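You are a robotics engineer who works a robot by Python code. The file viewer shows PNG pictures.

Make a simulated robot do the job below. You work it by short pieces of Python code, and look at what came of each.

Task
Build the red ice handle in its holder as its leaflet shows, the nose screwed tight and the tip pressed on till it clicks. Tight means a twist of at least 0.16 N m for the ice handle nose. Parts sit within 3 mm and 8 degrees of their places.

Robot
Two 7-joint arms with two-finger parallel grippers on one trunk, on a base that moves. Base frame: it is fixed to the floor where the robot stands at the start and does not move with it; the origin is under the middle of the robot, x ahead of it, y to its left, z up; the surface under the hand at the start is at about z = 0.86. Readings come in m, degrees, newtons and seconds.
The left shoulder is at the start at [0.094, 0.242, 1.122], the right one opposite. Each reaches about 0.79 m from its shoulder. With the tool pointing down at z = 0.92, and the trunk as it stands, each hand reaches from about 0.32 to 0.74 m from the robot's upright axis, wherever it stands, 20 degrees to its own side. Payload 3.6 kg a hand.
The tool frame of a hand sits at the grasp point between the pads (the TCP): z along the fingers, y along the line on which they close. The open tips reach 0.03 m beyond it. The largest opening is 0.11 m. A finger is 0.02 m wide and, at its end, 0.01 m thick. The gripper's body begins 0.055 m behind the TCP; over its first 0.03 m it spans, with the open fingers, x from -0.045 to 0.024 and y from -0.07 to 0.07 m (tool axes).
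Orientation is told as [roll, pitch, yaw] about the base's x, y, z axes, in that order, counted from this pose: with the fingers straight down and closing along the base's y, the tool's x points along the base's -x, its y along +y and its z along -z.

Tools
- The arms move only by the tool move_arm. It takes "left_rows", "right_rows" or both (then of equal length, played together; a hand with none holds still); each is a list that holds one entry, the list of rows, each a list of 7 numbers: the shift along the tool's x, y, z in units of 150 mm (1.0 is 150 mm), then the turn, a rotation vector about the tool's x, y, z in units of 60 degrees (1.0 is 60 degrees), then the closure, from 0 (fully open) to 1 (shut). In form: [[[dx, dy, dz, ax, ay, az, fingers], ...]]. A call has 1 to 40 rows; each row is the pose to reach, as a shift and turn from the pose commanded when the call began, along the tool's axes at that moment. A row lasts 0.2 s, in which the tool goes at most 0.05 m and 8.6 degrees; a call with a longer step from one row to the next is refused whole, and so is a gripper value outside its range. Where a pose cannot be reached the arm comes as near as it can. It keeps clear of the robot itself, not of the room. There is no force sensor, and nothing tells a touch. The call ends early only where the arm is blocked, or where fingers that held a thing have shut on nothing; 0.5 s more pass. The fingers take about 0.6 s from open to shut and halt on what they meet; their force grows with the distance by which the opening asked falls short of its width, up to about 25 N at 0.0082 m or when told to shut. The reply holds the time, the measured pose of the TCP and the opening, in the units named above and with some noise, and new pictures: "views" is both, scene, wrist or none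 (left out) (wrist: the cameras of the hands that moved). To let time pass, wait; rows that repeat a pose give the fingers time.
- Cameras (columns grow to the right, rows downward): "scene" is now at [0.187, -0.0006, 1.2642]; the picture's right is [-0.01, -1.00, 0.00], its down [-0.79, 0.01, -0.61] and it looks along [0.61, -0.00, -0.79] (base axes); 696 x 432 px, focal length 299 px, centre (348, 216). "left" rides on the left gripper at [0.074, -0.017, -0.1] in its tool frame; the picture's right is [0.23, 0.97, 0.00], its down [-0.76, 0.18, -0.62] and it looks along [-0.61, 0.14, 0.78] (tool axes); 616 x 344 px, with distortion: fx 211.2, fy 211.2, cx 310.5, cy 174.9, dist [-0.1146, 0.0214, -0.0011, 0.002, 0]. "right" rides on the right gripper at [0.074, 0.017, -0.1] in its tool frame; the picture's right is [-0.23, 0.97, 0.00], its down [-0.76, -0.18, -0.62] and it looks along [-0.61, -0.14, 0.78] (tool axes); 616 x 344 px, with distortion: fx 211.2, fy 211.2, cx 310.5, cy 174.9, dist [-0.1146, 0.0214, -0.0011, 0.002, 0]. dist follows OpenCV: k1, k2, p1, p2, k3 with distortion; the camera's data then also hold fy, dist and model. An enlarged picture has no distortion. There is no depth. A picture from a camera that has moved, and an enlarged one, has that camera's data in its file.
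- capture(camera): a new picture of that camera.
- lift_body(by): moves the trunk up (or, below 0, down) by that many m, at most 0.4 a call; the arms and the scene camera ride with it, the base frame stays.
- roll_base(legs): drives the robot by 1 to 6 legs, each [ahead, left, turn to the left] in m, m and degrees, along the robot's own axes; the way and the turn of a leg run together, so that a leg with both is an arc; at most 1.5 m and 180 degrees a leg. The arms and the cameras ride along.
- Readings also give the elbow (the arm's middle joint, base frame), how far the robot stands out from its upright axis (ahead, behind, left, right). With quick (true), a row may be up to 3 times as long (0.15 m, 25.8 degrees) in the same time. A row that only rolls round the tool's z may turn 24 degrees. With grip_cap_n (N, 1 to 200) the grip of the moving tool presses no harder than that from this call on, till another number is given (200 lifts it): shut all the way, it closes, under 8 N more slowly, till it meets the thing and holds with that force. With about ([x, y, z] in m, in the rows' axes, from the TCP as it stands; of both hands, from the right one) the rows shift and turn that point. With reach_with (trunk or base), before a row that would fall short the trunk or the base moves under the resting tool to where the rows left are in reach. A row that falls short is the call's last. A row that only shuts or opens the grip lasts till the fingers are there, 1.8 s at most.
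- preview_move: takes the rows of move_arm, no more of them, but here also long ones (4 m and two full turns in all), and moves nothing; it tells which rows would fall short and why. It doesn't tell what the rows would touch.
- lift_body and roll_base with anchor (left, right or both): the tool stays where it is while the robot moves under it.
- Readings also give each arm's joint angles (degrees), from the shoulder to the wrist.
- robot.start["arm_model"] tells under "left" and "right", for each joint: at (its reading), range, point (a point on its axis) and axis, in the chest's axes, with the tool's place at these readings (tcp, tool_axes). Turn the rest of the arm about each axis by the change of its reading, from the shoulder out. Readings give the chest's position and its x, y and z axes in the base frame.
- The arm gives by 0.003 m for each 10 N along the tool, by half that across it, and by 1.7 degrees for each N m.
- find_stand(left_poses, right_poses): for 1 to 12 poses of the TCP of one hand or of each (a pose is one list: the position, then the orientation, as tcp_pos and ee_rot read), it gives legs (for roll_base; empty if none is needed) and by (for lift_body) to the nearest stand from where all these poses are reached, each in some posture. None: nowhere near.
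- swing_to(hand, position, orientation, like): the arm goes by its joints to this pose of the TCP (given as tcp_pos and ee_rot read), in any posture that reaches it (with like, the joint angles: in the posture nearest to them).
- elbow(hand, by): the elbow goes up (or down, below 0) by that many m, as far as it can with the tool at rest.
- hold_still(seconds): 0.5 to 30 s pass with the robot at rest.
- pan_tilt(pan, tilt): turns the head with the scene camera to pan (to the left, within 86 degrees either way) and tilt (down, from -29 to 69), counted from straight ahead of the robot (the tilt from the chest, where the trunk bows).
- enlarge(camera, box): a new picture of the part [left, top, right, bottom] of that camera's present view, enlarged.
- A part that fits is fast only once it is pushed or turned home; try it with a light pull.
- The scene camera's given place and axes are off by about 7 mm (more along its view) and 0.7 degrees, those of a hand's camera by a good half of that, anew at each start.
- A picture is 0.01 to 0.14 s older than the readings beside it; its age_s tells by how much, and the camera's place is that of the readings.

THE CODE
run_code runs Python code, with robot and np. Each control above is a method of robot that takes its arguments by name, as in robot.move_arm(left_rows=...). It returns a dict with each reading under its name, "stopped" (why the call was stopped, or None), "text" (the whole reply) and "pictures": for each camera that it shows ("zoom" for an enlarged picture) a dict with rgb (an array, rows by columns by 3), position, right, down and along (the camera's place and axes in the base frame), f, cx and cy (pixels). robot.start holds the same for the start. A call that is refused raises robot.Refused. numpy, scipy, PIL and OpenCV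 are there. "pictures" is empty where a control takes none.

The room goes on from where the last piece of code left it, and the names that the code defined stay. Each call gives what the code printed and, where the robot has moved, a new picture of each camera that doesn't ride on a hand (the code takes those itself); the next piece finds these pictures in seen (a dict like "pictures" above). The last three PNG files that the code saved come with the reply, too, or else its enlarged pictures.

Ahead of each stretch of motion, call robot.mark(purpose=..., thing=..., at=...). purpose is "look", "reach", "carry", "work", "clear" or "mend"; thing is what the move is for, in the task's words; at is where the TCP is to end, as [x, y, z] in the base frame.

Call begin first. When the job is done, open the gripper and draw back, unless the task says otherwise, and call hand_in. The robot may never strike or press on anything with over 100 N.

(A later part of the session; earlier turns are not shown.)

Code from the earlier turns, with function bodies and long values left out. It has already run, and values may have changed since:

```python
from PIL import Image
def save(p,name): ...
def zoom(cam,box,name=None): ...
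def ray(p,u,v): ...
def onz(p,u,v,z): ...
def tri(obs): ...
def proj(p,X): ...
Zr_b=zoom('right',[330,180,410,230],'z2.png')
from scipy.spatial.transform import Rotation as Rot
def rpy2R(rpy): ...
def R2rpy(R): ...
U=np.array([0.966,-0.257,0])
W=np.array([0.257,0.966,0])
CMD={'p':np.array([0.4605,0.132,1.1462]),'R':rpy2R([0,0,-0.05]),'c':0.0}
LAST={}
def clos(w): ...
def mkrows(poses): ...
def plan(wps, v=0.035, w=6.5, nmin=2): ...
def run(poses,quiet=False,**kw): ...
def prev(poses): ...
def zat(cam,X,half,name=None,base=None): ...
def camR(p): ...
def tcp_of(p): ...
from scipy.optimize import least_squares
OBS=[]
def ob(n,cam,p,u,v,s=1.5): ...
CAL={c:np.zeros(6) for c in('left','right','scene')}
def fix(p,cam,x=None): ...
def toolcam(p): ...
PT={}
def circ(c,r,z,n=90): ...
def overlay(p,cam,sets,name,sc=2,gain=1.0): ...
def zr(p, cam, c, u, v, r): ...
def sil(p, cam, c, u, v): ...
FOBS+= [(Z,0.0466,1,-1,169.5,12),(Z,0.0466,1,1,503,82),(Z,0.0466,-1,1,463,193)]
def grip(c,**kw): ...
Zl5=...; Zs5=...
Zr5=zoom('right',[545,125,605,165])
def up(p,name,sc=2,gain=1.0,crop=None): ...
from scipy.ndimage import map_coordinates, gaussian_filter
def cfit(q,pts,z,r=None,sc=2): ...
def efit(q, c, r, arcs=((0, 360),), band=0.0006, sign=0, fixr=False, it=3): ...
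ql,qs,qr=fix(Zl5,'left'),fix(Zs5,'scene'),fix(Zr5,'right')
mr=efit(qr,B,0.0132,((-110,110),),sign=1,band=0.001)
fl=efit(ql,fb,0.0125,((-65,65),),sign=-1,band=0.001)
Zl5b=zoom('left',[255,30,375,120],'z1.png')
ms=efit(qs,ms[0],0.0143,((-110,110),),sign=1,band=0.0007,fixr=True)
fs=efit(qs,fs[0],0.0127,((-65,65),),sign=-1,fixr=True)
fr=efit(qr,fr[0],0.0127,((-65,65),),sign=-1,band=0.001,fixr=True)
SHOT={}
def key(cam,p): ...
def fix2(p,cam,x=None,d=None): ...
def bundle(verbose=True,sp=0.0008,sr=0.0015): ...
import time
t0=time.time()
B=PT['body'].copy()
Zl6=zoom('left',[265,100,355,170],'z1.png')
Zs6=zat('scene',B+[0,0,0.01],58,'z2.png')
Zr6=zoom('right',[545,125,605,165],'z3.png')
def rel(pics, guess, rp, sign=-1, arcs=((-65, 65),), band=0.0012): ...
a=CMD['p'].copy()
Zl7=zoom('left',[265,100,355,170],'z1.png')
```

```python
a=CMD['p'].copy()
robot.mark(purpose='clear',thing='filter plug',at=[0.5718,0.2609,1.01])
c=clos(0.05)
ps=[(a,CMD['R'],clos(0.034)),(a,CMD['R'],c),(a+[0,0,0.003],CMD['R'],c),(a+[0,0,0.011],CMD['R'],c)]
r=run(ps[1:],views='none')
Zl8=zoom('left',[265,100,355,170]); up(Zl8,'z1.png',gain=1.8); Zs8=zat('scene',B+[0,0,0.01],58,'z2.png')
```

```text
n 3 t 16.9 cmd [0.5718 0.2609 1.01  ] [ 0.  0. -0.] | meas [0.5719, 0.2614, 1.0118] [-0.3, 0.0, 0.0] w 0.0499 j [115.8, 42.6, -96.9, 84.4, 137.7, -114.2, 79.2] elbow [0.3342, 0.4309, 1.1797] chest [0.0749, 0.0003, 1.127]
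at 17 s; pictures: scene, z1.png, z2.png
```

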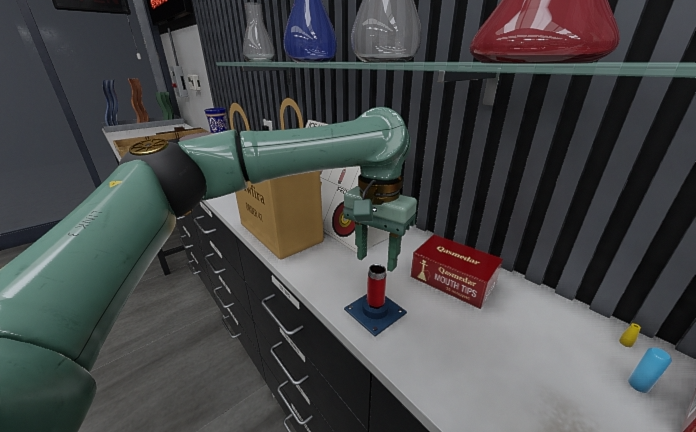

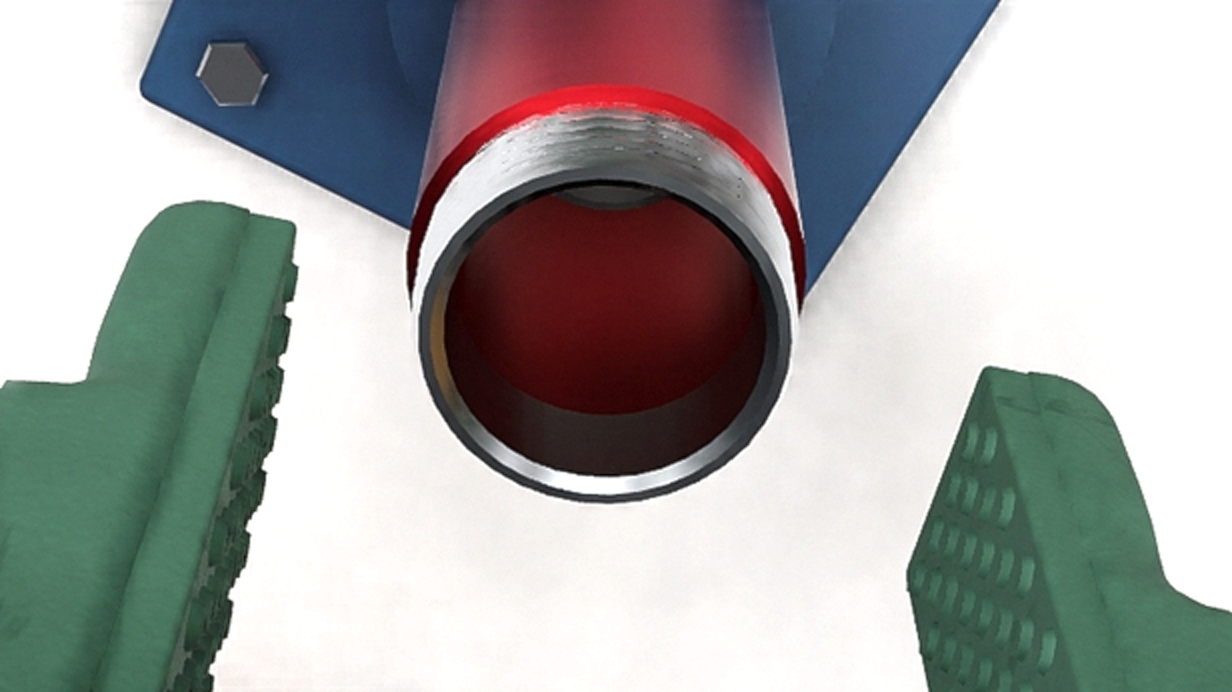

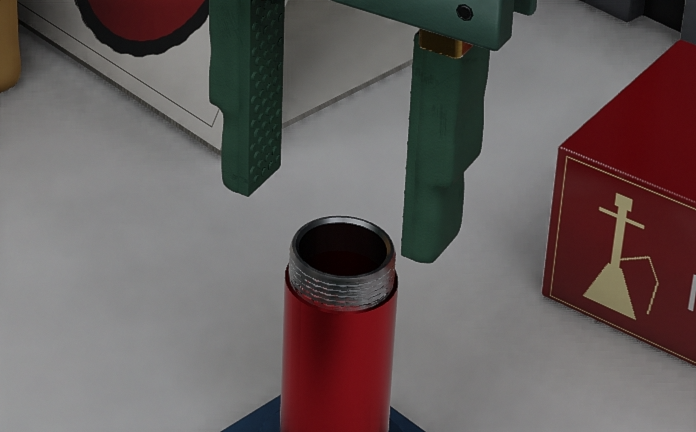

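```python
q=fix(Zl8,'left')
c,rr=cfit(q,[(605,167),(419,335),(791,335),(605,503)],B[2]); m=efit(q,c,rr,sign=1); print(m, efit(q,m[0],0.0136,((130,230),),sign=1,fixr=True),cfit(q,[(605,476),(445,335),(765,335)],B[2]-0.001))
o,d=ray(q,305,105); oo=o[:2]-m[0][:2]; A=d[:2]@d[:2]; b=oo@d[:2]; t=(-b+np.sqrt(b*b-A*(oo@oo-0.0128**2)))/A; print('filter top edge z',(o+t*d)[2])
print('shoulder z',zr(Zs8,'scene',B,341,311,0.0175), 'thread r',sil(Zl8,'left',m[0],206,150),sil(Zl8,'left',m[0],399.5,150))
ob('body','left',Zl8,*proj(q,m[0])[0],0.5)
robot.mark(purpose='reach',thing='blue ice stick',at=[0.644,-0.036,1.01])
r=robot.roll_base(legs=[[0.033,-0.083,-20]]); print(r['text'])
```

```text
(array([0.5743, 0.2601, 0.9652]), 0.01549, 0.005) (array([0.5735, 0.2599, 0.9652]), 0.0136, 0.029) (array([0.5743, 0.26  , 0.9642]), np.float64(0.013358814985359674))
filter top edge z 0.910056862330926
shoulder z 0.9545 thread r (-0.0163, 0.9643) (0.0164, 0.963)
time_s: 18.6
left_tcp_pos: [0.647, -0.0348, 1.0106]
left_ee_rot: [-0.3, 0.0, -20.2]
left_gripper_width: 0.0499
left_joint angles: [115.8, 42.7, -96.9, 84.4, 137.8, -114.3, 79.1]
left_elbow: [0.4818, 0.2057, 1.1772]
right_tcp_pos: [0.2718, -0.4131, 1.1671]
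right_ee_rot: [0.0, 0.1, -20.0]
right_gripper_width: 0.1101
right_joint angles: [135.4, 53.0, -78.8, 121.1, -106.2, 141.5, -157.9]
right_elbow: [0.1078, -0.6213, 1.244]
trunk travel left (down, up): [-0.24, 0.524]
robot x, y, heading: [0.0172, -0.0884, -20.1]
stands out: [0.623, 0.317, 0.501, 0.541]
chest position: [0.0898, -0.1122, 1.1262]
chest axes: [[0.9191, -0.3347, -0.2078], [0.3423, 0.9396, 0.0005], [0.1951, -0.0716, 0.9782]]
head pan, tilt: [35.0, 27.9]
at 19 s; pictures: scene
```

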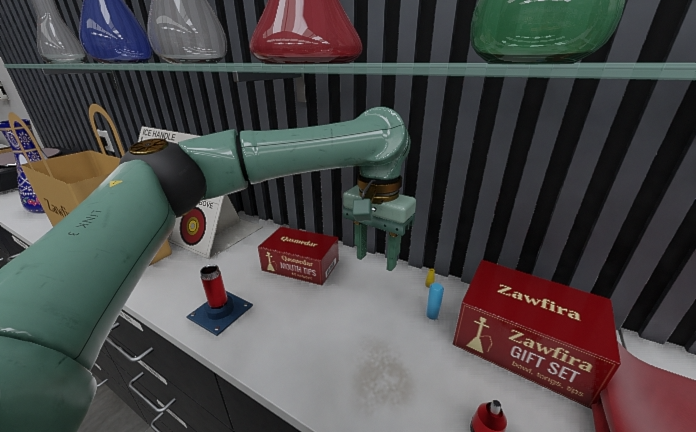

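```python
L9=robot.capture(camera='left')['pictures']['left']; t,R=tcp_of(L9); print(t,R2rpy(R))
Zl9=zoom('left',[110,130,260,225],'z1.png')
Zs9=zoom('scene',[376,255,492,327],'z2.png')
Zs9h=zoom('scene',[160,260,276,338],'z3.png')
Zs9n=zoom('scene',[432,360,548,432])
print(proj(fix(Zl9,'left'),np.array([PT['blue'],PT['yel']])),proj(fix(Zs9,'scene'),np.array([PT['blue'],PT['yel']])),proj(fix(Zs9h,'scene'),np.array([PT['body'],PT['b1'],PT['b2'],PT['b3']])))
```

```text
[ 0.6457 -0.0339  1.0121] [ -0.1475  -0.0538 -20.143 ]
[[401.2628  63.6784]
 [542.8135 207.4177]] [[365.7628 189.5069]
 [334.9564  93.1703]] [[303.8084  54.7778]
 [348.1847 377.4956]
 [214.9261 299.5928]
 [507.6286 245.4942]]
at 19 s; pictures: z1.png, z2.png, z3.png
```

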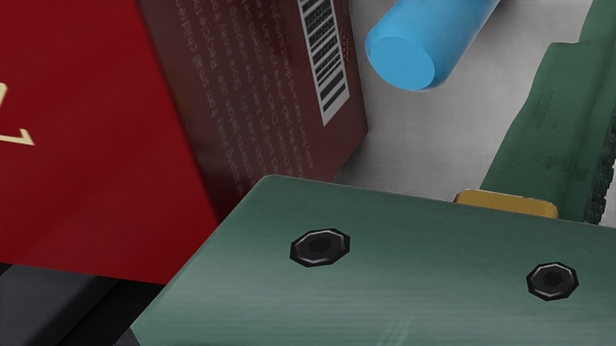

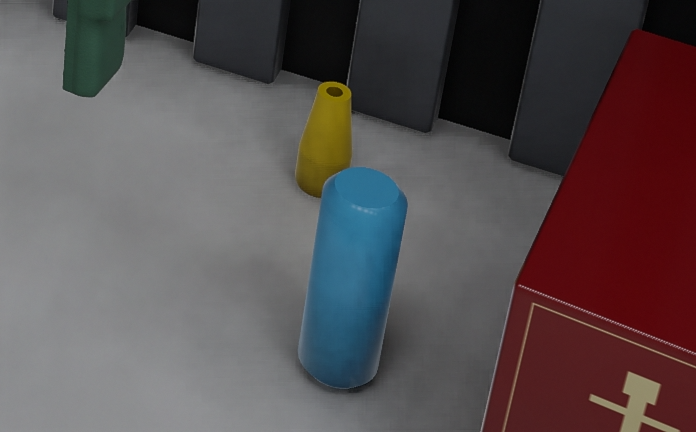

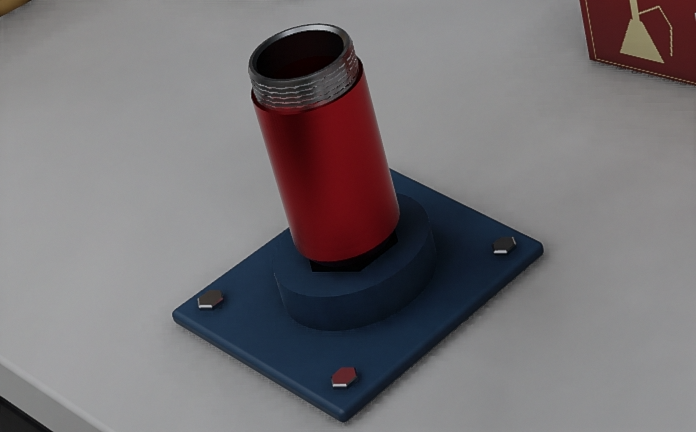

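```python
ob('blue','left',Zl9,402.5,63.5);ob('blue','scene',Zs9,366.5,188);ob('yel','scene',Zs9,334.5,91)
ob('body','scene',Zs9h,301.5,53);ob('b1','scene',Zs9h,344,376);ob('b2','scene',Zs9h,210,297.5);ob('b3','scene',Zs9h,504,244)
bundle(False)
print('slats u',[round(float(onz(fix(Zs9,'scene'),u,v,0.8595)@U),4) for u,v in ((193,60),(272,81),(432,131),(510,157))],'yel u',PT['yel']@U,'blue w',PT['blue']@W,'box',tri([(fix(Zs9,'scene'),518,285),(fix(Zr_b,'right'),213,162)])[0]@np.c_[U,W,[0,0,1]])
CMD['p']=np.array([0.646,-0.036,1.010]);CMD['R']=rpy2R([0,0,-20.1])
Eb=[0,-15,-15]; Rb=rpy2R(Eb)
G=PT['blue']-[0,0,0.008]-0.022*Rb[:,2]
robot.mark(purpose='reach',thing='blue ice stick',at=[float(x) for x in G])
ps=plan([(G+[0,0.003,0.036],Eb,clos(0.046))],v=0.03)
prev(ps)
r=run(ps,views='wrist'); L10=r['pictures']['left']; save(L10,'l.png'); print(tcp_of(L10)[0])
Zl10=zoom('left',[250,100,375,180])
c=PT['blue']; overlay(Zl10,'left',[circ(c,0.0095,c[2]),circ(c,0.0127,c[2]-0.003)],'z1.png')
```

```text
b1 [0.5305 0.2373 0.8685] [0.0008 0.0006 0.0015]
b2 [0.5496 0.3048 0.8685] [0.0009 0.0007 0.0015]
b3 [0.5977 0.218  0.8684] [0.001  0.0006 0.0015]
blue [ 0.6624 -0.147   0.9346] [0.0012 0.0007 0.0016]
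body [0.5739 0.2612 0.9656] [0.0009 0.0005 0.0015]
fil [0.4719 0.0084 0.8839] [0.0007 0.0005 0.0016]
fil2 [ 0.4324 -0.0668  0.8839] [0.0008 0.0006 0.0016]
h_fil [0.5737 0.2587 0.977 ] [0.0009 0.0005 0.0015]
nose [ 0.4675 -0.2172  0.9257] [0.0009 0.0009 0.0016]
yel [ 0.7548 -0.1412  0.9004] [0.0021 0.0008 0.002 ]
{'left': array([-0.0001,  0.0039, -0.0065, -0.0003,  0.0006,  0.0053]), 'right': array([ 0.0004, -0.0034,  0.0034,  0.0027, -0.0048,  0.0052]), 'scene': array([-0.0028,  0.    , -0.0059,  0.0053,  0.009 ,  0.0135])} [0.0096 0.0301 0.0007] [0.0004 0.0007 0.0011 0.0027 0.0023 0.0014] 25.90732092995176 plate centre [0.5736 0.2614 0.8685]
slats u [0.8132, 0.815, 0.8139, 0.8125] yel u 0.7653828559513631 blue w 0.02823008636902718 box [ 0.6263 -0.0216  0.9615]
every row is in reach
n 6 t 20.3 cmd [ 0.6569 -0.1425  0.9838] [  0. -15. -15.] | meas [0.657, -0.1414, 0.9863] [-0.2, -14.9, -15.0] w 0.0473 j [111.2, 30.8, -95.5, 84.8, 115.3, -98.6, 89.6] elbow [0.4997, 0.1431, 1.1652] chest [0.0913, -0.1111, 1.1265]
[ 0.6559 -0.1416  0.9855]
at 20 s; pictures: scene, l.png, z1.png
```

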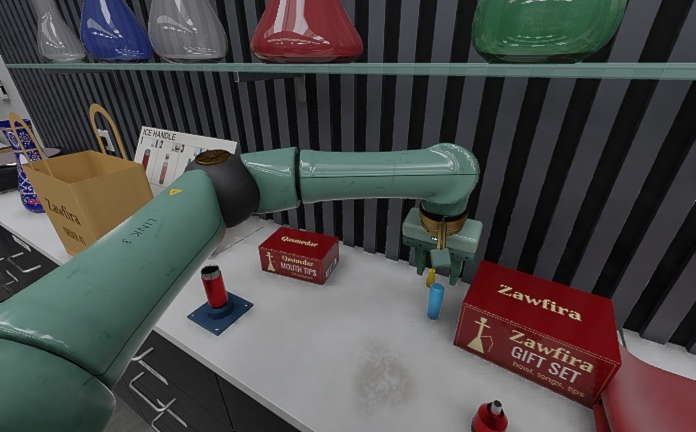

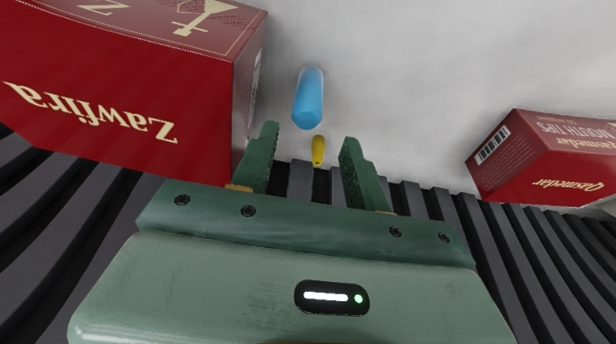

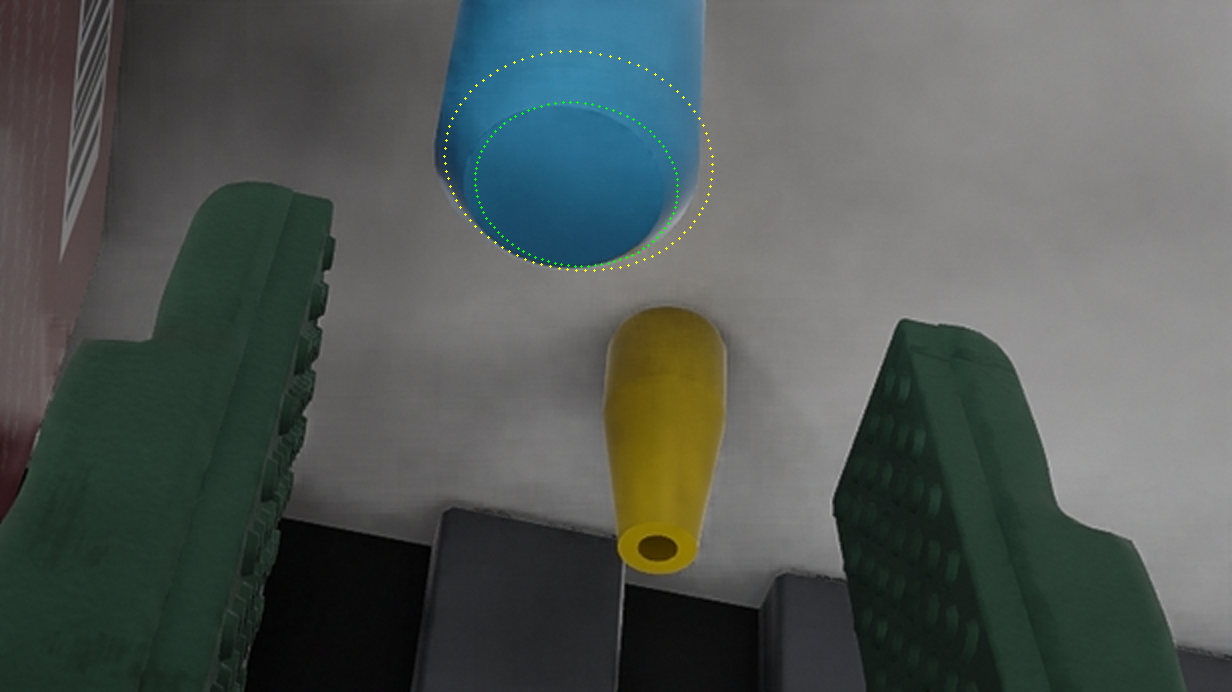

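```python
ob('blue','left',Zl10,282.7,93);ob('yel','left',Zl10,328.7,274)
bundle(False)
G=PT['blue']-[0,0,0.008]-0.022*Rb[:,2]
err=(np.array(LAST['left_tcp_pos'])+tcp_of(L10)[0])/2-CMD['p']; print(err, SHOT[key('left',L10)])
r=run(plan([(G-err*[0.5,1,1],None,clos(0.042))],v=0.015),views='wrist'); L11=r['pictures']['left']; print(tcp_of(L11)[0],G)
Zl11=zoom('left',[250,90,375,180],'z1.png'); Zs11=zoom('scene',[376,255,492,327],'z2.png')
```

```text
b1 [0.5307 0.2372 0.8683] [0.0008 0.0006 0.0014]
b2 [0.5497 0.3047 0.8683] [0.0009 0.0007 0.0014]
b3 [0.5978 0.2179 0.8683] [0.001  0.0006 0.0014]
blue [ 0.6624 -0.1473  0.9344] [0.0011 0.0006 0.0015]
body [0.5741 0.2611 0.9654] [0.0009 0.0005 0.0014]
fil [0.4719 0.0082 0.8837] [0.0007 0.0005 0.0015]
fil2 [ 0.4325 -0.0669  0.8837] [0.0008 0.0006 0.0015]
h_fil [0.5739 0.2586 0.9768] [0.0009 0.0005 0.0014]
nose [ 0.4675 -0.2175  0.9255] [0.0009 0.0009 0.0016]
yel [ 0.7554 -0.1417  0.9001] [0.002  0.0007 0.0019]
{'left': array([-0.    ,  0.004 , -0.0064,  0.0001,  0.0003,  0.0055]), 'right': array([ 0.0002, -0.0034,  0.0032,  0.0026, -0.0053,  0.0055]), 'scene': array([-0.0029,  0.0003, -0.0061,  0.0057,  0.0094,  0.0136])} [0.0096 0.03   0.0007] [0.0004 0.0007 0.0011 0.0026 0.0022 0.0014] 26.649001883013252 plate centre [0.5738 0.2613 0.8683]
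[-0.0004  0.001   0.0021] [ 0.0001  0.0006 -0.0001  0.0003  0.0001  0.0004]
n 5 t 22.2 cmd [ 0.6572 -0.1469  0.9456] [  0. -15. -15.] | meas [0.6582, -0.1456, 0.9449] [-0.3, -14.9, -15.0] w 0.043 j [106.8, 30.2, -96.0, 84.5, 110.0, -94.5, 88.9] elbow [0.5042, 0.133, 1.1447] chest [0.0913, -0.111, 1.1265]
[ 0.6564 -0.146   0.9467] [ 0.6569 -0.1459  0.9477]
at 22 s; pictures: scene, z1.png, z2.png
```

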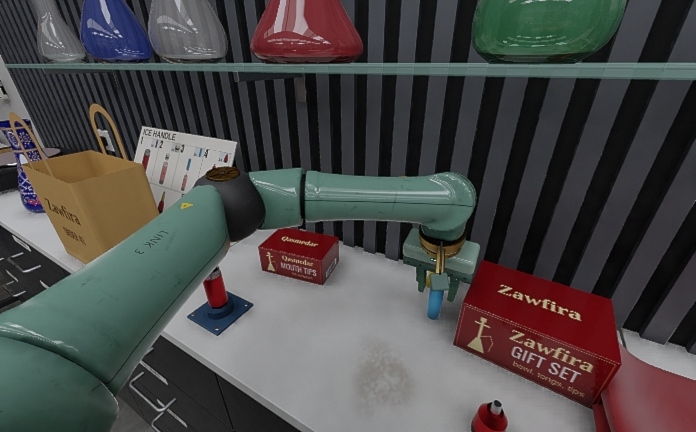

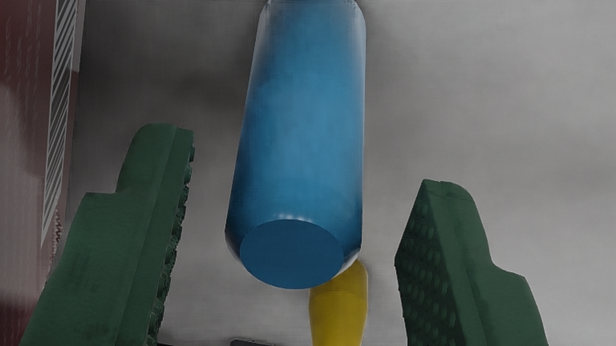

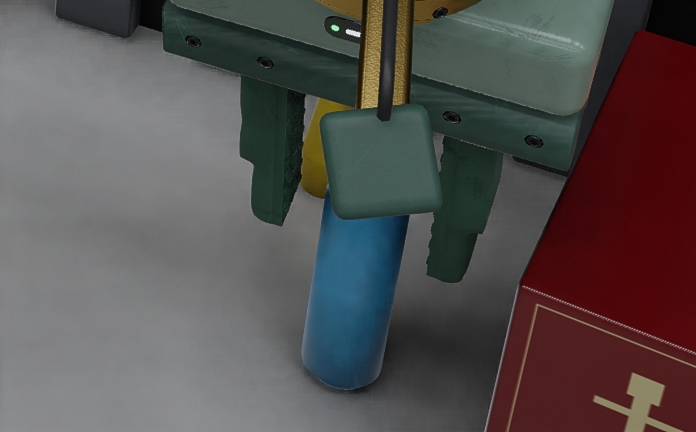

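```python
ob('blue','left',Zl11,291.5,254)
r=grip(1.0,grip_cap_n=20)
Zl12=zoom('left',[250,90,375,180])
def uw(u,w,z): 
    x=np.linalg.solve(np.array([U[:2],W[:2]]),[u,w]); return np.r_[x,z]
if 0.021<r['left_gripper_width']<0.028:
    B=PT['body'].copy(); a=CMD['p'].copy(); b=a+np.r_[(B-PT['blue'])[:2],B[2]-0.86+0.008]
    robot.mark(purpose='carry',thing='blue ice stick',at=[float(b[0]),float(b[1]),0.999])
    ps=plan([(uw(.665,.033,.972),None,None),(uw(.53,.18,1.025),None,None),(uw(.485,.35,1.066),None,None),(b,None,None)],v=0.036)
    r=run(ps,views='wrist'); L13=r['pictures']['left']; save(L13,'l.png'); print(tcp_of(L13)[0])
    Zl13=zoom('left',[270,62,360,125],'z1.png')
    Zs13=zat('scene',B+[0,0,0.02],58,'z2.png')
```

```text
n 1 t 23.4 cmd [ 0.6572 -0.1469  0.9456] [  0. -15. -15.] | meas [0.6572, -0.1461, 0.947] [-0.2, -14.9, -15.0] w 0.0239 j [106.9, 30.1, -96.0, 84.3, 110.4, -94.7, 88.9] elbow [0.5042, 0.133, 1.1447] chest [0.0914, -0.111, 1.1265]
n 18 t 27.3 cmd [0.5688 0.2615 1.059 ] [  0. -15. -15.] | meas [0.5681, 0.2627, 1.0598] [-0.2, -14.9, -15.0] w 0.0239 j [125.4, 96.5, -88.2, 110.7, 135.7, -124.9, 63.0] elbow [0.2919, 0.4053, 1.121] chest [0.0912, -0.1108, 1.1266]
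[0.5663 0.2625 1.0601]
at 27 s; pictures: scene, l.png, z1.png, z2.png
```

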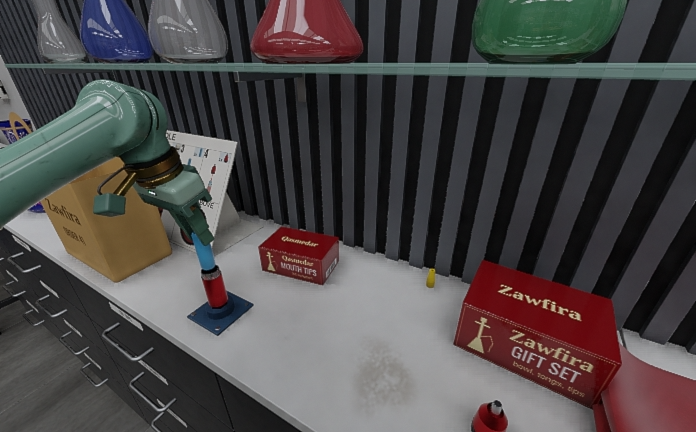

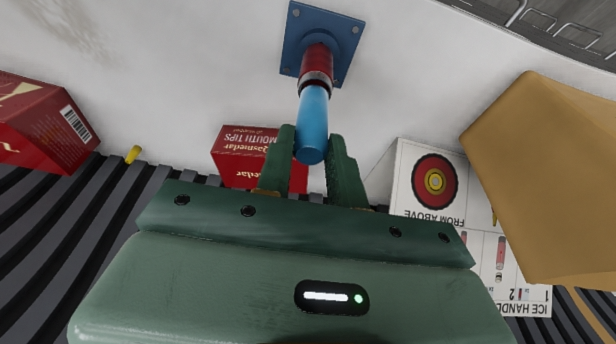

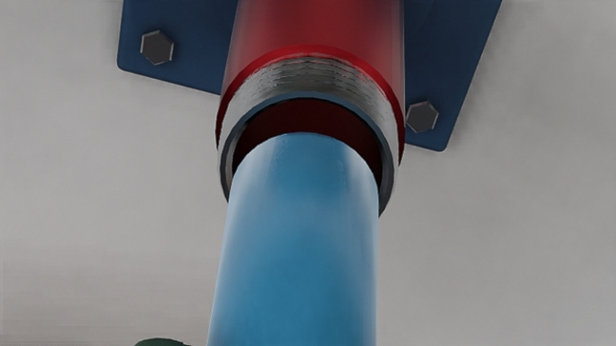

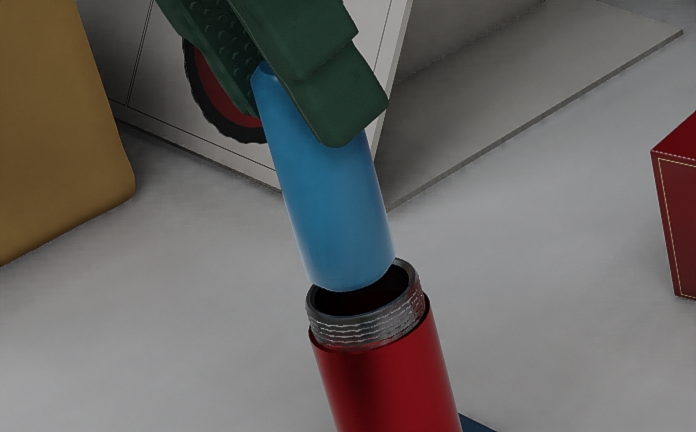

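```python
def sfit(q,c,r,zs,band=0.0035,chroma=True):
    # left/right outline of an upright cylinder: returns side direction, centre offsets and radii by height
    im=q['rgb'].astype(float)
    g=gaussian_filter(im,(0.6,0.6,0))
    d=(c-q['position'])[:2]; D=np.linalg.norm(d); d/=D; n=np.array([-d[1],d[0],0]); out=[]
    for z in zs:
        e=[]
        for s in(1,-1):
            t=np.linspace(r-band,r+band,71); acc=0
            for dz in(-0.001,0,0.001):
                X=np.array([c[0],c[1],z+dz])+s*t[:,None]*n; uv=proj(q,X)-0.5
                acc=acc+np.stack([map_coordinates(g[...,ch],[uv[:,1],uv[:,0]],order=3,mode='nearest') for ch in range(3)],-1)
            gr=np.linalg.norm(np.gradient(acc,axis=0),axis=1); e.append(t[gr.argmax()])
        out.append((z,(e[0]-e[1])/2*1000,(e[0]+e[1])/2*1000))
    return n[:2],np.array(out)
for cam,p in(('left',Zl13),('scene',Zs13)):
    q=fix(p,cam)
    print(cam,*sfit(q,B,0.0175,[0.925,0.935,0.945]),sep='\n'); print(sfit(q,B,0.0126,[0.992,1.0,1.01,1.02,1.025])[1])
print(rel([('left',Zl13),('scene',Zs13)],B+[0,0,0.011],0.0125,band=0.002,arcs=((-60,60),)))
zl=zoom('left',[440,170,580,320]); Image.fromarray(zl['rgb'][::-1,::-1]).save('z1.png')
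```

```text
left
[0.101  0.9949]
[[ 0.925 -0.3   17.8  ]
 [ 0.935  1.7   15.7  ]
 [ 0.945 -0.4   16.   ]]
[[ 0.992 -0.5   12.4  ]
 [ 1.    -0.65  12.85 ]
 [ 1.01  -0.45  12.75 ]
 [ 1.02  -1.4   13.8  ]
 [ 1.025 -1.05  13.55 ]]
scene
[-0.6984  0.7157]
[[ 0.925  0.55  17.35 ]
 [ 0.935  0.55  17.35 ]
 [ 0.945  0.5   17.4  ]]
[[ 0.992  1.15  12.55 ]
 [ 1.     1.1   12.6  ]
 [ 1.01   1.35  12.65 ]
 [ 1.02   1.3   12.7  ]
 [ 1.025 -0.75  14.75 ]]
left (array([0.5746, 0.2606, 0.9654]), 0.0145, 0.025) (array([0.5724, 0.2608, 0.9764]), 0.0125, 0.007)
scene (array([0.5749, 0.2625, 0.9654]), 0.0145, 0.053) (array([0.5708, 0.2597, 0.9764]), 0.0125, 0.247)
(array([-0.7898,  0.0797,  8.3582]), [0.0003, 0.0003])
at 27 s; pictures: z1.png
```

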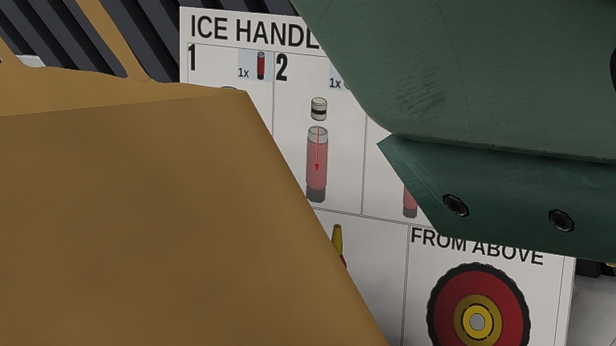

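```python
a=CMD['p'].copy()
r=run(plan([(a+[0.0009,0,-0.006],None,None),(a+[0.001,0,-0.059],None,None)],v=0.01),views='none')
Zl14=zoom('left',[265,100,355,170],'z1.png'); Zs14=zat('scene',B+[0,0,0.02],58,'z2.png'); print(tcp_of(Zl14)[0])
```

```text
n 9 t 29.5 cmd [0.5698 0.2615 1.    ] [  0. -15. -15.] | meas [0.5705, 0.2623, 0.9996] [-0.1, -15.0, -15.0] w 0.0239 j [127.6, 100.0, -100.5, 114.1, 123.5, -111.2, 55.2] elbow [0.2775, 0.4089, 1.1067] chest [0.0903, -0.1115, 1.1281]
[0.5689 0.2622 1.0017]
at 29 s; pictures: scene, z1.png, z2.png
```

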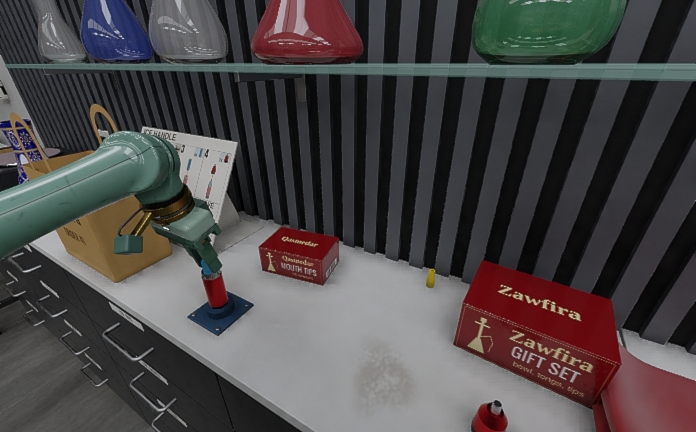

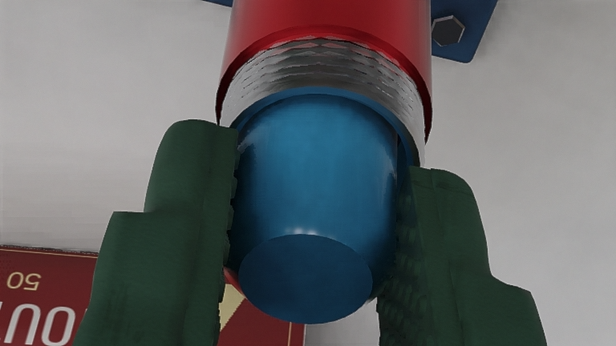

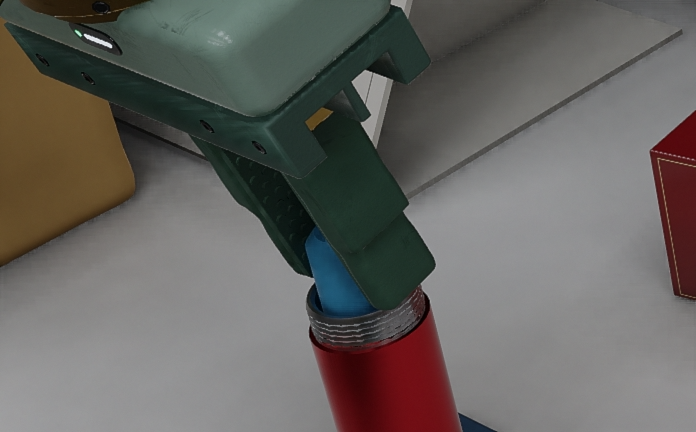

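```python
a=CMD['p'].copy(); N=PT['nose'].copy()
robot.mark(purpose='clear',thing='blue ice stick',at=[float(a[0]),float(a[1]),1.035])
r=grip(clos(0.058))
Zs15=zat('scene',B+[0,0,0.02],58,'z2.png'); Zl15=zoom('left',[265,100,355,170])
robot.mark(purpose='reach',thing='ice handle nose',at=[float(N[0]),float(N[1]),0.905])
ps=plan([(a+[-0.006,0,0.03],None,None),(a+[-0.025,-0.06,0.042],[0,-13,-13],None),([N[0]+0.008,N[1]+0.06,0.99],[0,-1,4],None),([N[0],N[1],0.966],[0,0,5],None)],v=0.036)
prev(ps)
r=run(ps,views='wrist'); L16=r['pictures']['left']; save(L16,'l.png'); print(tcp_of(L16)[0])
Zl16=zoom('left',[255,85,365,160])
overlay(Zl16,'left',[circ(N,0.004,N[2]),circ(N,0.009,N[2]-0.014),circ(N,0.0187,0.8985),circ(N,0.0187,0.8715)],'z1.png',gain=1.3)
Zs16=zat('scene',B+[0,0,0.02],58,'z2.png')
```

```text
n 1 t 30.0 cmd [0.5698 0.2615 1.    ] [  0. -15. -15.] | meas [0.5698, 0.2616, 0.9996] [-0.1, -14.9, -15.0] w 0.0581 j [127.6, 99.9, -100.6, 114.0, 123.4, -111.1, 55.1] elbow [0.2775, 0.4089, 1.1067] chest [0.0905, -0.1115, 1.128]
every row is in reach
n 20 t 34.4 cmd [ 0.4675 -0.2175  0.966 ] [0. 0. 5.] | meas [0.4673, -0.2165, 0.9685] [-0.2, 0.2, 4.8] w 0.0581 j [116.1, 17.5, -100.1, 100.5, 132.5, -98.2, 135.7] elbow [0.4954, 0.0676, 1.1938] chest [0.0899, -0.1119, 1.1258]
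[ 0.4666 -0.2173  0.9688]
at 34 s; pictures: scene, l.png, z1.png, z2.png
```

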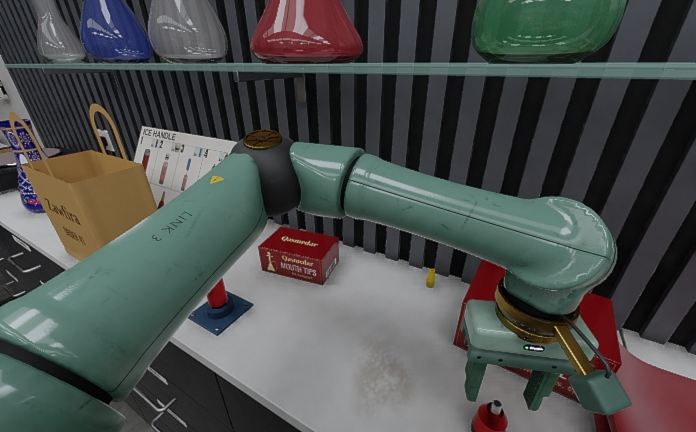

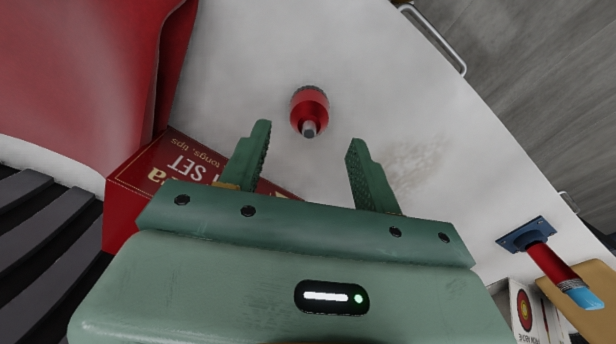

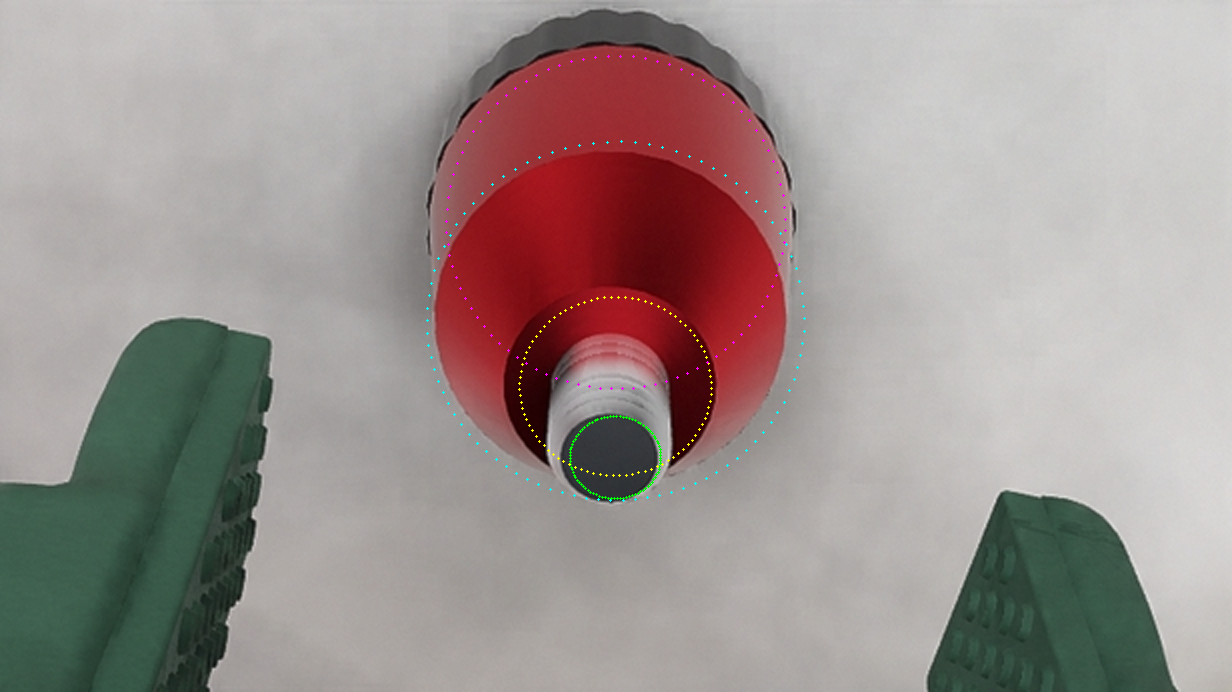

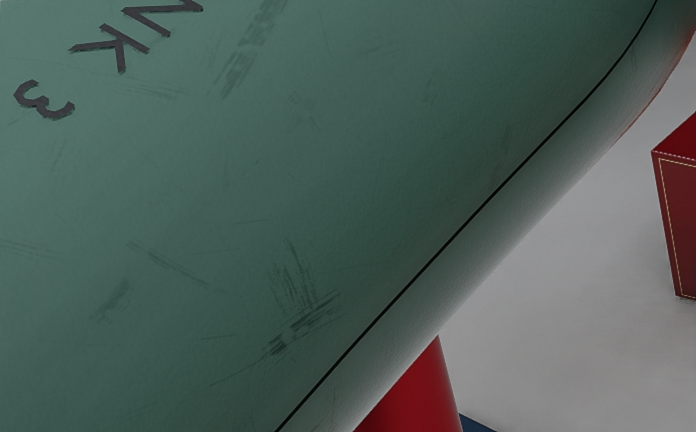

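```python
ob('nose','left',Zl16,305,228.7)
Zl16h=zoom('left',[520,235,616,320],'z3.png')
Zs16n=zoom('scene',[432,360,548,432],'z2.png')
print(proj(fix(Zs16n,'scene'),N))
m=efit(fix(Zs16n,'scene'),N,0.0043,sign=0,band=0.0015); print(m)
bundle(False)
N=PT['nose'].copy()
err=(np.array(LAST['left_tcp_pos'])+tcp_of(L16)[0])/2-CMD['p']; print(err, SHOT[key('left',L16)])
t,R=tcp_of(L16); top=onz(fix(Zl16,'left'),305,228.7,N[2]); print('nose from tcp',top-t)
robot.mark(purpose='reach',thing='ice handle nose',at=[float(N[0]),float(N[1]),0.894])
G=np.r_[CMD['p'][:2]+(top-t)[:2],0.8925]
r=run(plan([(G,None,clos(0.054))],v=0.02),views='wrist'); L17=r['pictures']['left']; t,R=tcp_of(L17); print(t)
Zl17=zoom('left',[240,105,380,225],'z1.png')
```

```text
[[390.9868 263.9734]]
(array([ 0.4684, -0.2183,  0.9255]), 0.00425, 0.001)
b1 [0.5308 0.2371 0.8679] [0.0008 0.0006 0.0014]
b2 [0.5499 0.3046 0.8679] [0.0009 0.0007 0.0014]
b3 [0.598  0.2177 0.8679] [0.0009 0.0006 0.0014]
blue [ 0.6627 -0.1477  0.9339] [0.001  0.0005 0.0013]
body [0.5743 0.261  0.965 ] [0.0008 0.0005 0.0013]
fil [0.4721 0.008  0.8832] [0.0007 0.0004 0.0013]
fil2 [ 0.4326 -0.0671  0.8832] [0.0007 0.0006 0.0013]
h_fil [0.5741 0.2585 0.9764] [0.0009 0.0005 0.0013]
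nose [ 0.4675 -0.2179  0.9252] [0.0007 0.0006 0.0013]
yel [ 0.7555 -0.1421  0.8996] [0.0019 0.0006 0.0018]
{'left': array([ 0.    ,  0.004 , -0.0062,  0.0006, -0.0003,  0.0055]), 'right': array([-0.0001, -0.0034,  0.0033,  0.0031, -0.0055,  0.0055]), 'scene': array([-0.0028,  0.0004, -0.006 ,  0.0056,  0.0097,  0.0138])} [0.0096 0.03   0.0006] [0.0004 0.0007 0.001  0.0026 0.0021 0.0013] 27.67919493755359 plate centre [0.5739 0.2611 0.8679]
[-0.0005  0.0006  0.0027] [-0.0001  0.     -0.0001  0.      0.0001  0.    ]
nose from tcp [ 0.0011 -0.0005 -0.0437]
n 6 t 36.0 cmd [ 0.4686 -0.218   0.8925] [0. 0. 5.] | meas [0.4713, -0.2196, 0.8943] [-0.2, 0.2, 5.3] w 0.0552 j [106.6, 17.0, -102.4, 99.8, 120.6, -93.4, 135.2] elbow [0.4997, 0.0649, 1.1387] chest [0.0911, -0.1114, 1.1269]
[ 0.47   -0.2181  0.8954]
at 36 s; pictures: scene, z3.png, z2.png, z1.png
```

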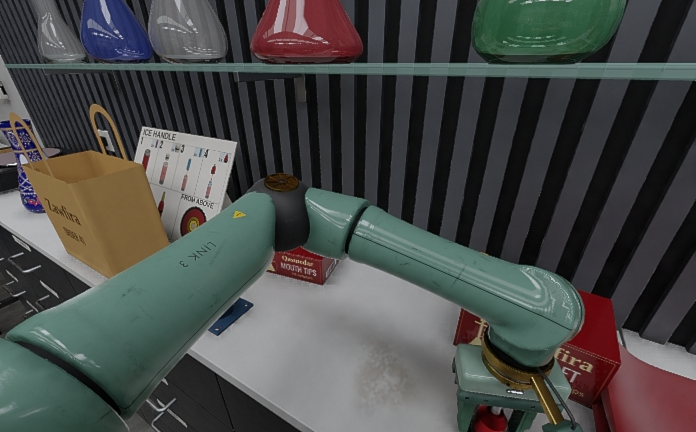

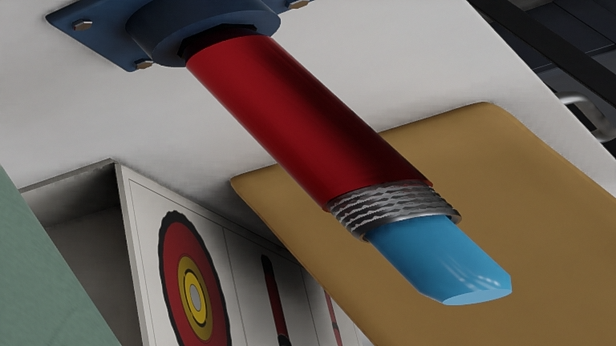

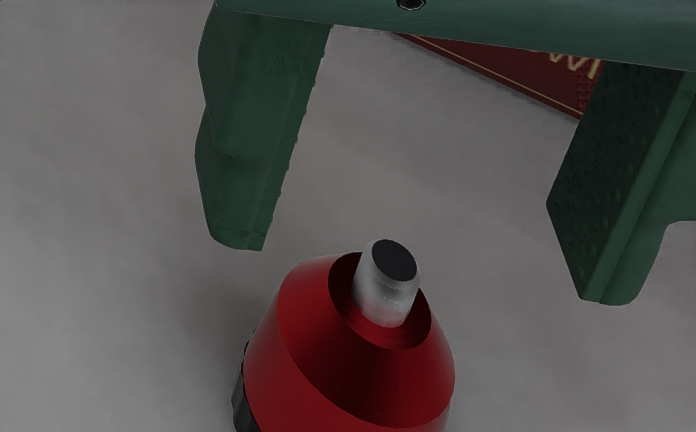

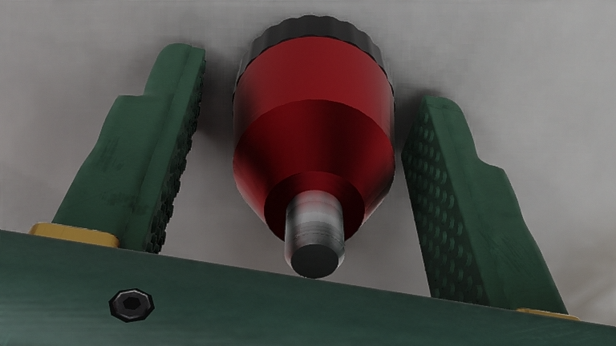

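```python
q=fix(Zl17,'left'); t,R=tcp_of(Zl17)
top=onz(q,314.5,261,N[2]); m=efit(q,top,0.00425,((-100,100),),sign=1); print(m, m[0]-t)
for z in(0.870,0.871,0.872): 
    m=efit(q,np.r_[N[:2],z],0.0195,((-60,60),),sign=0,band=0.001); print(m,m[0]-t)
m=efit(q,np.r_[N[:2],0.898],0.0175,((-80,80),),sign=1,band=0.001); print(m,m[0]-t)
qq=fix(Zl16h,'left'); print('stick top',sil(Zl16h,'left',B,476,297),'rim',sil(Zl16h,'left',B,357,239),sil(Zl16h,'left',B,461,219))
zoom('scene',[120,170,236,242],'z1.png'); zoom('left',[500,235,616,320],'z2.png'); up(Zs15,'z3.png',sc=1)
```

```text
(array([ 0.4679, -0.2178,  0.9252]), 0.0043, 0.008) [-0.002   0.0003  0.0298]
(array([ 0.4695, -0.2172,  0.87  ]), 0.02066, 0.067) [-0.0005  0.0009 -0.0254]
(array([ 0.4692, -0.2173,  0.871 ]), 0.02078, 0.06) [-0.0008  0.0008 -0.0244]
(array([ 0.4686, -0.2175,  0.872 ]), 0.02059, 0.061) [-0.0014  0.0006 -0.0234]
(array([ 0.4674, -0.218 ,  0.898 ]), 0.01742, 0.001) [-0.0025  0.0002  0.0026]
stick top (-0.00011, 0.9879) rim (-0.01516, 0.9646) (0.01553, 0.9658)
at 36 s; pictures: z1.png, z2.png, z3.png
```

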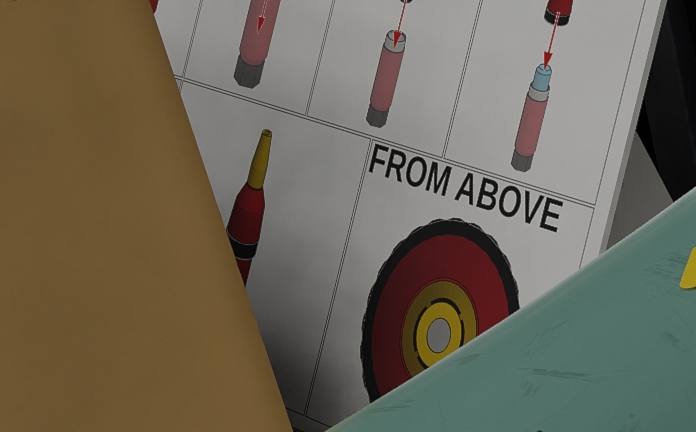

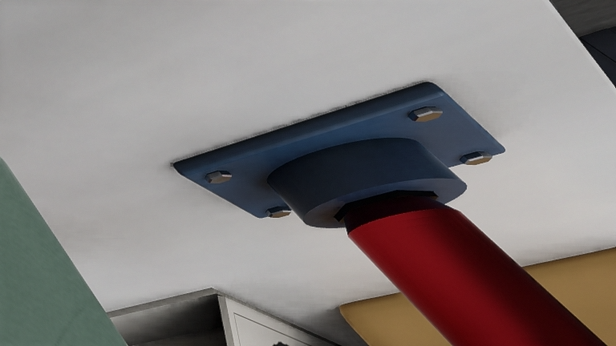

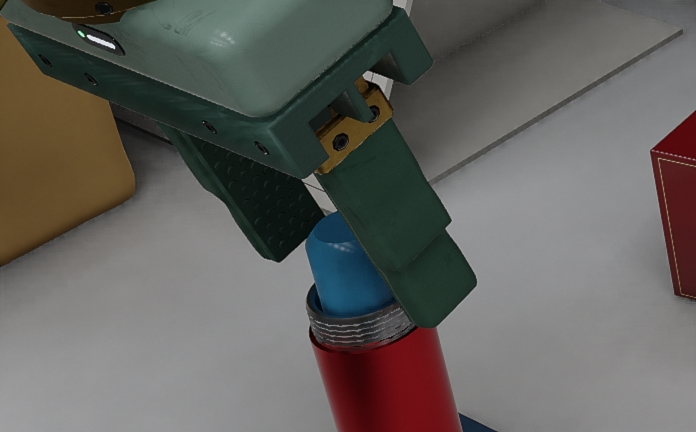

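```python
g=CMD['p']+[-0.0024,0.0002,-0.0008]
r=run([(g,CMD['R'],clos(0.048)),(g,CMD['R'],1.0)],grip_cap_n=20)
Zl18=zoom('left',[240,105,380,225],'z3.png')
def inhand(p,zt=0.0305):
    q=fix(p,'left'); t,R=tcp_of(p); out=[]
    for dz,rr,arc in((zt,0.0043,100),(zt-0.0272,0.0174,80)):
        c=t+R@[0,0,-dz]; m=efit(q,c,rr,((-arc,arc),),sign=1,band=0.0018); m=efit(q,m[0],m[1],((-arc,arc),),sign=1,band=0.0005)
        out.append(((R.T@(m[0]-t)*1000).round(2),m[1:]))
    return out
print(inhand(Zl18))
if 0.036<r['left_gripper_width']<0.043:
    B=PT['body'].copy(); a=CMD['p'].copy(); b=np.r_[B[:2]+[0,-0.001],1.029]
    robot.mark(purpose='carry',thing='ice handle nose',at=[float(b[0]),float(b[1]),0.996])
    ps=plan([(a+[0.002,0.012,0.04],[0,0,7],None),(a*0.4+b*0.6+[-0.01,0,0.045],[0,0,52],None),(b+[-0.008,-0.03,0.009],[0,0,81],None),(b,[0,0,85],None)],v=0.036)
    prev(ps)
```

```text
n 2 t 36.8 cmd [ 0.4662 -0.2178  0.8917] [0. 0. 5.] | meas [0.4669, -0.2169, 0.8936] [-0.2, 0.2, 5.0] w 0.0401 j [106.5, 17.1, -102.5, 100.4, 120.4, -93.3, 135.4] elbow [0.5012, 0.0665, 1.1414] chest [0.0909, -0.1113, 1.127]
[(array([ -1.61,   0.  , -30.5 ]), (0.00426, 0.032)), (array([-1. , -0.1, -3.3]), (0.0174, 0.031))]
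every row is in reach
at 37 s; pictures: scene, z3.png
```

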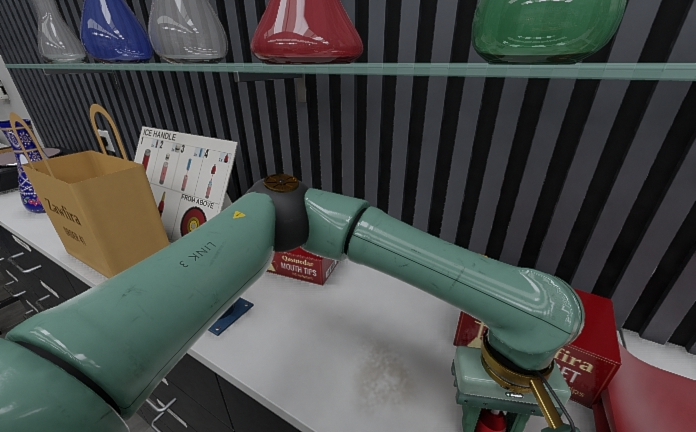

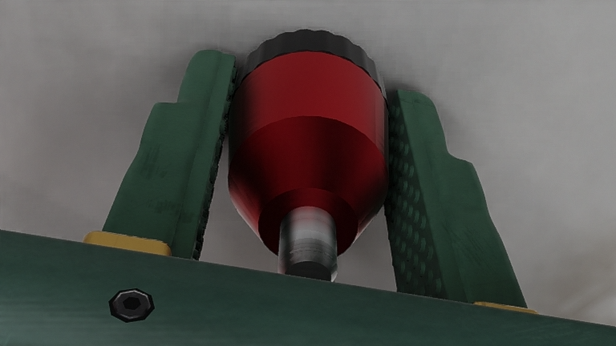

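```python
r=run(ps,views='wrist'); L19=r['pictures']['left']; save(L19,'l.png'); print(tcp_of(L19)[0]); print(r['text'])
Zl19=zoom('left',[240,85,380,225],'z1.png'); print(inhand(Zl19,0.0318))
Zs19=zat('scene',B+[0,0,0.03],58,'z2.png')
```

```text
n 20 t 41.1 cmd [0.5743 0.26   1.029 ] [ 0.  0. 85.] | meas [0.5751, 0.2604, 1.0302] [0.0, 0.3, 85.3] w 0.0401 j [143.6, 88.7, -114.2, 101.8, 145.6, -135.6, 169.6] elbow [0.3297, 0.3875, 1.1341] chest [0.09, -0.1122, 1.125]
[0.574  0.2618 1.0288]
time_s: 41.1
left_tcp_pos: [0.5751, 0.2604, 1.0302]
left_ee_rot: [0.0, 0.3, 85.3]
left_gripper_width: 0.0401
left_joint angles: [143.6, 88.7, -114.2, 101.8, 145.6, -135.6, 169.6]
left_elbow: [0.3297, 0.3875, 1.1341]
right_tcp_pos: [0.2714, -0.4118, 1.1671]
right_ee_rot: [0.0, 0.0, -20.0]
right_gripper_width: 0.1101
right_joint angles: [135.8, 53.0, -78.9, 121.0, -106.1, 141.7, -158.1]
right_elbow: [0.1069, -0.6238, 1.2452]
left joints allow a turn about the tool's z of: [340.0, 0.0]
trunk travel left (down, up): [-0.24, 0.524]
robot x, y, heading: [0.0172, -0.0881, -20.1]
stands out: [0.463, 0.317, 0.616, 0.54]
chest position: [0.09, -0.1122, 1.125]
chest axes: [[0.919, -0.3342, -0.209], [0.3417, 0.9398, -0.0002], [0.1965, -0.0713, 0.9779]]
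head pan, tilt: [35.0, 27.9]
[(array([ -2.31,  -0.97, -31.81]), (0.00618, 0.187)), (array([-0.15, -0.25, -4.6 ]), (0.01726, 0.038))]
at 41 s; pictures: scene, l.png, z1.png, z2.png
```

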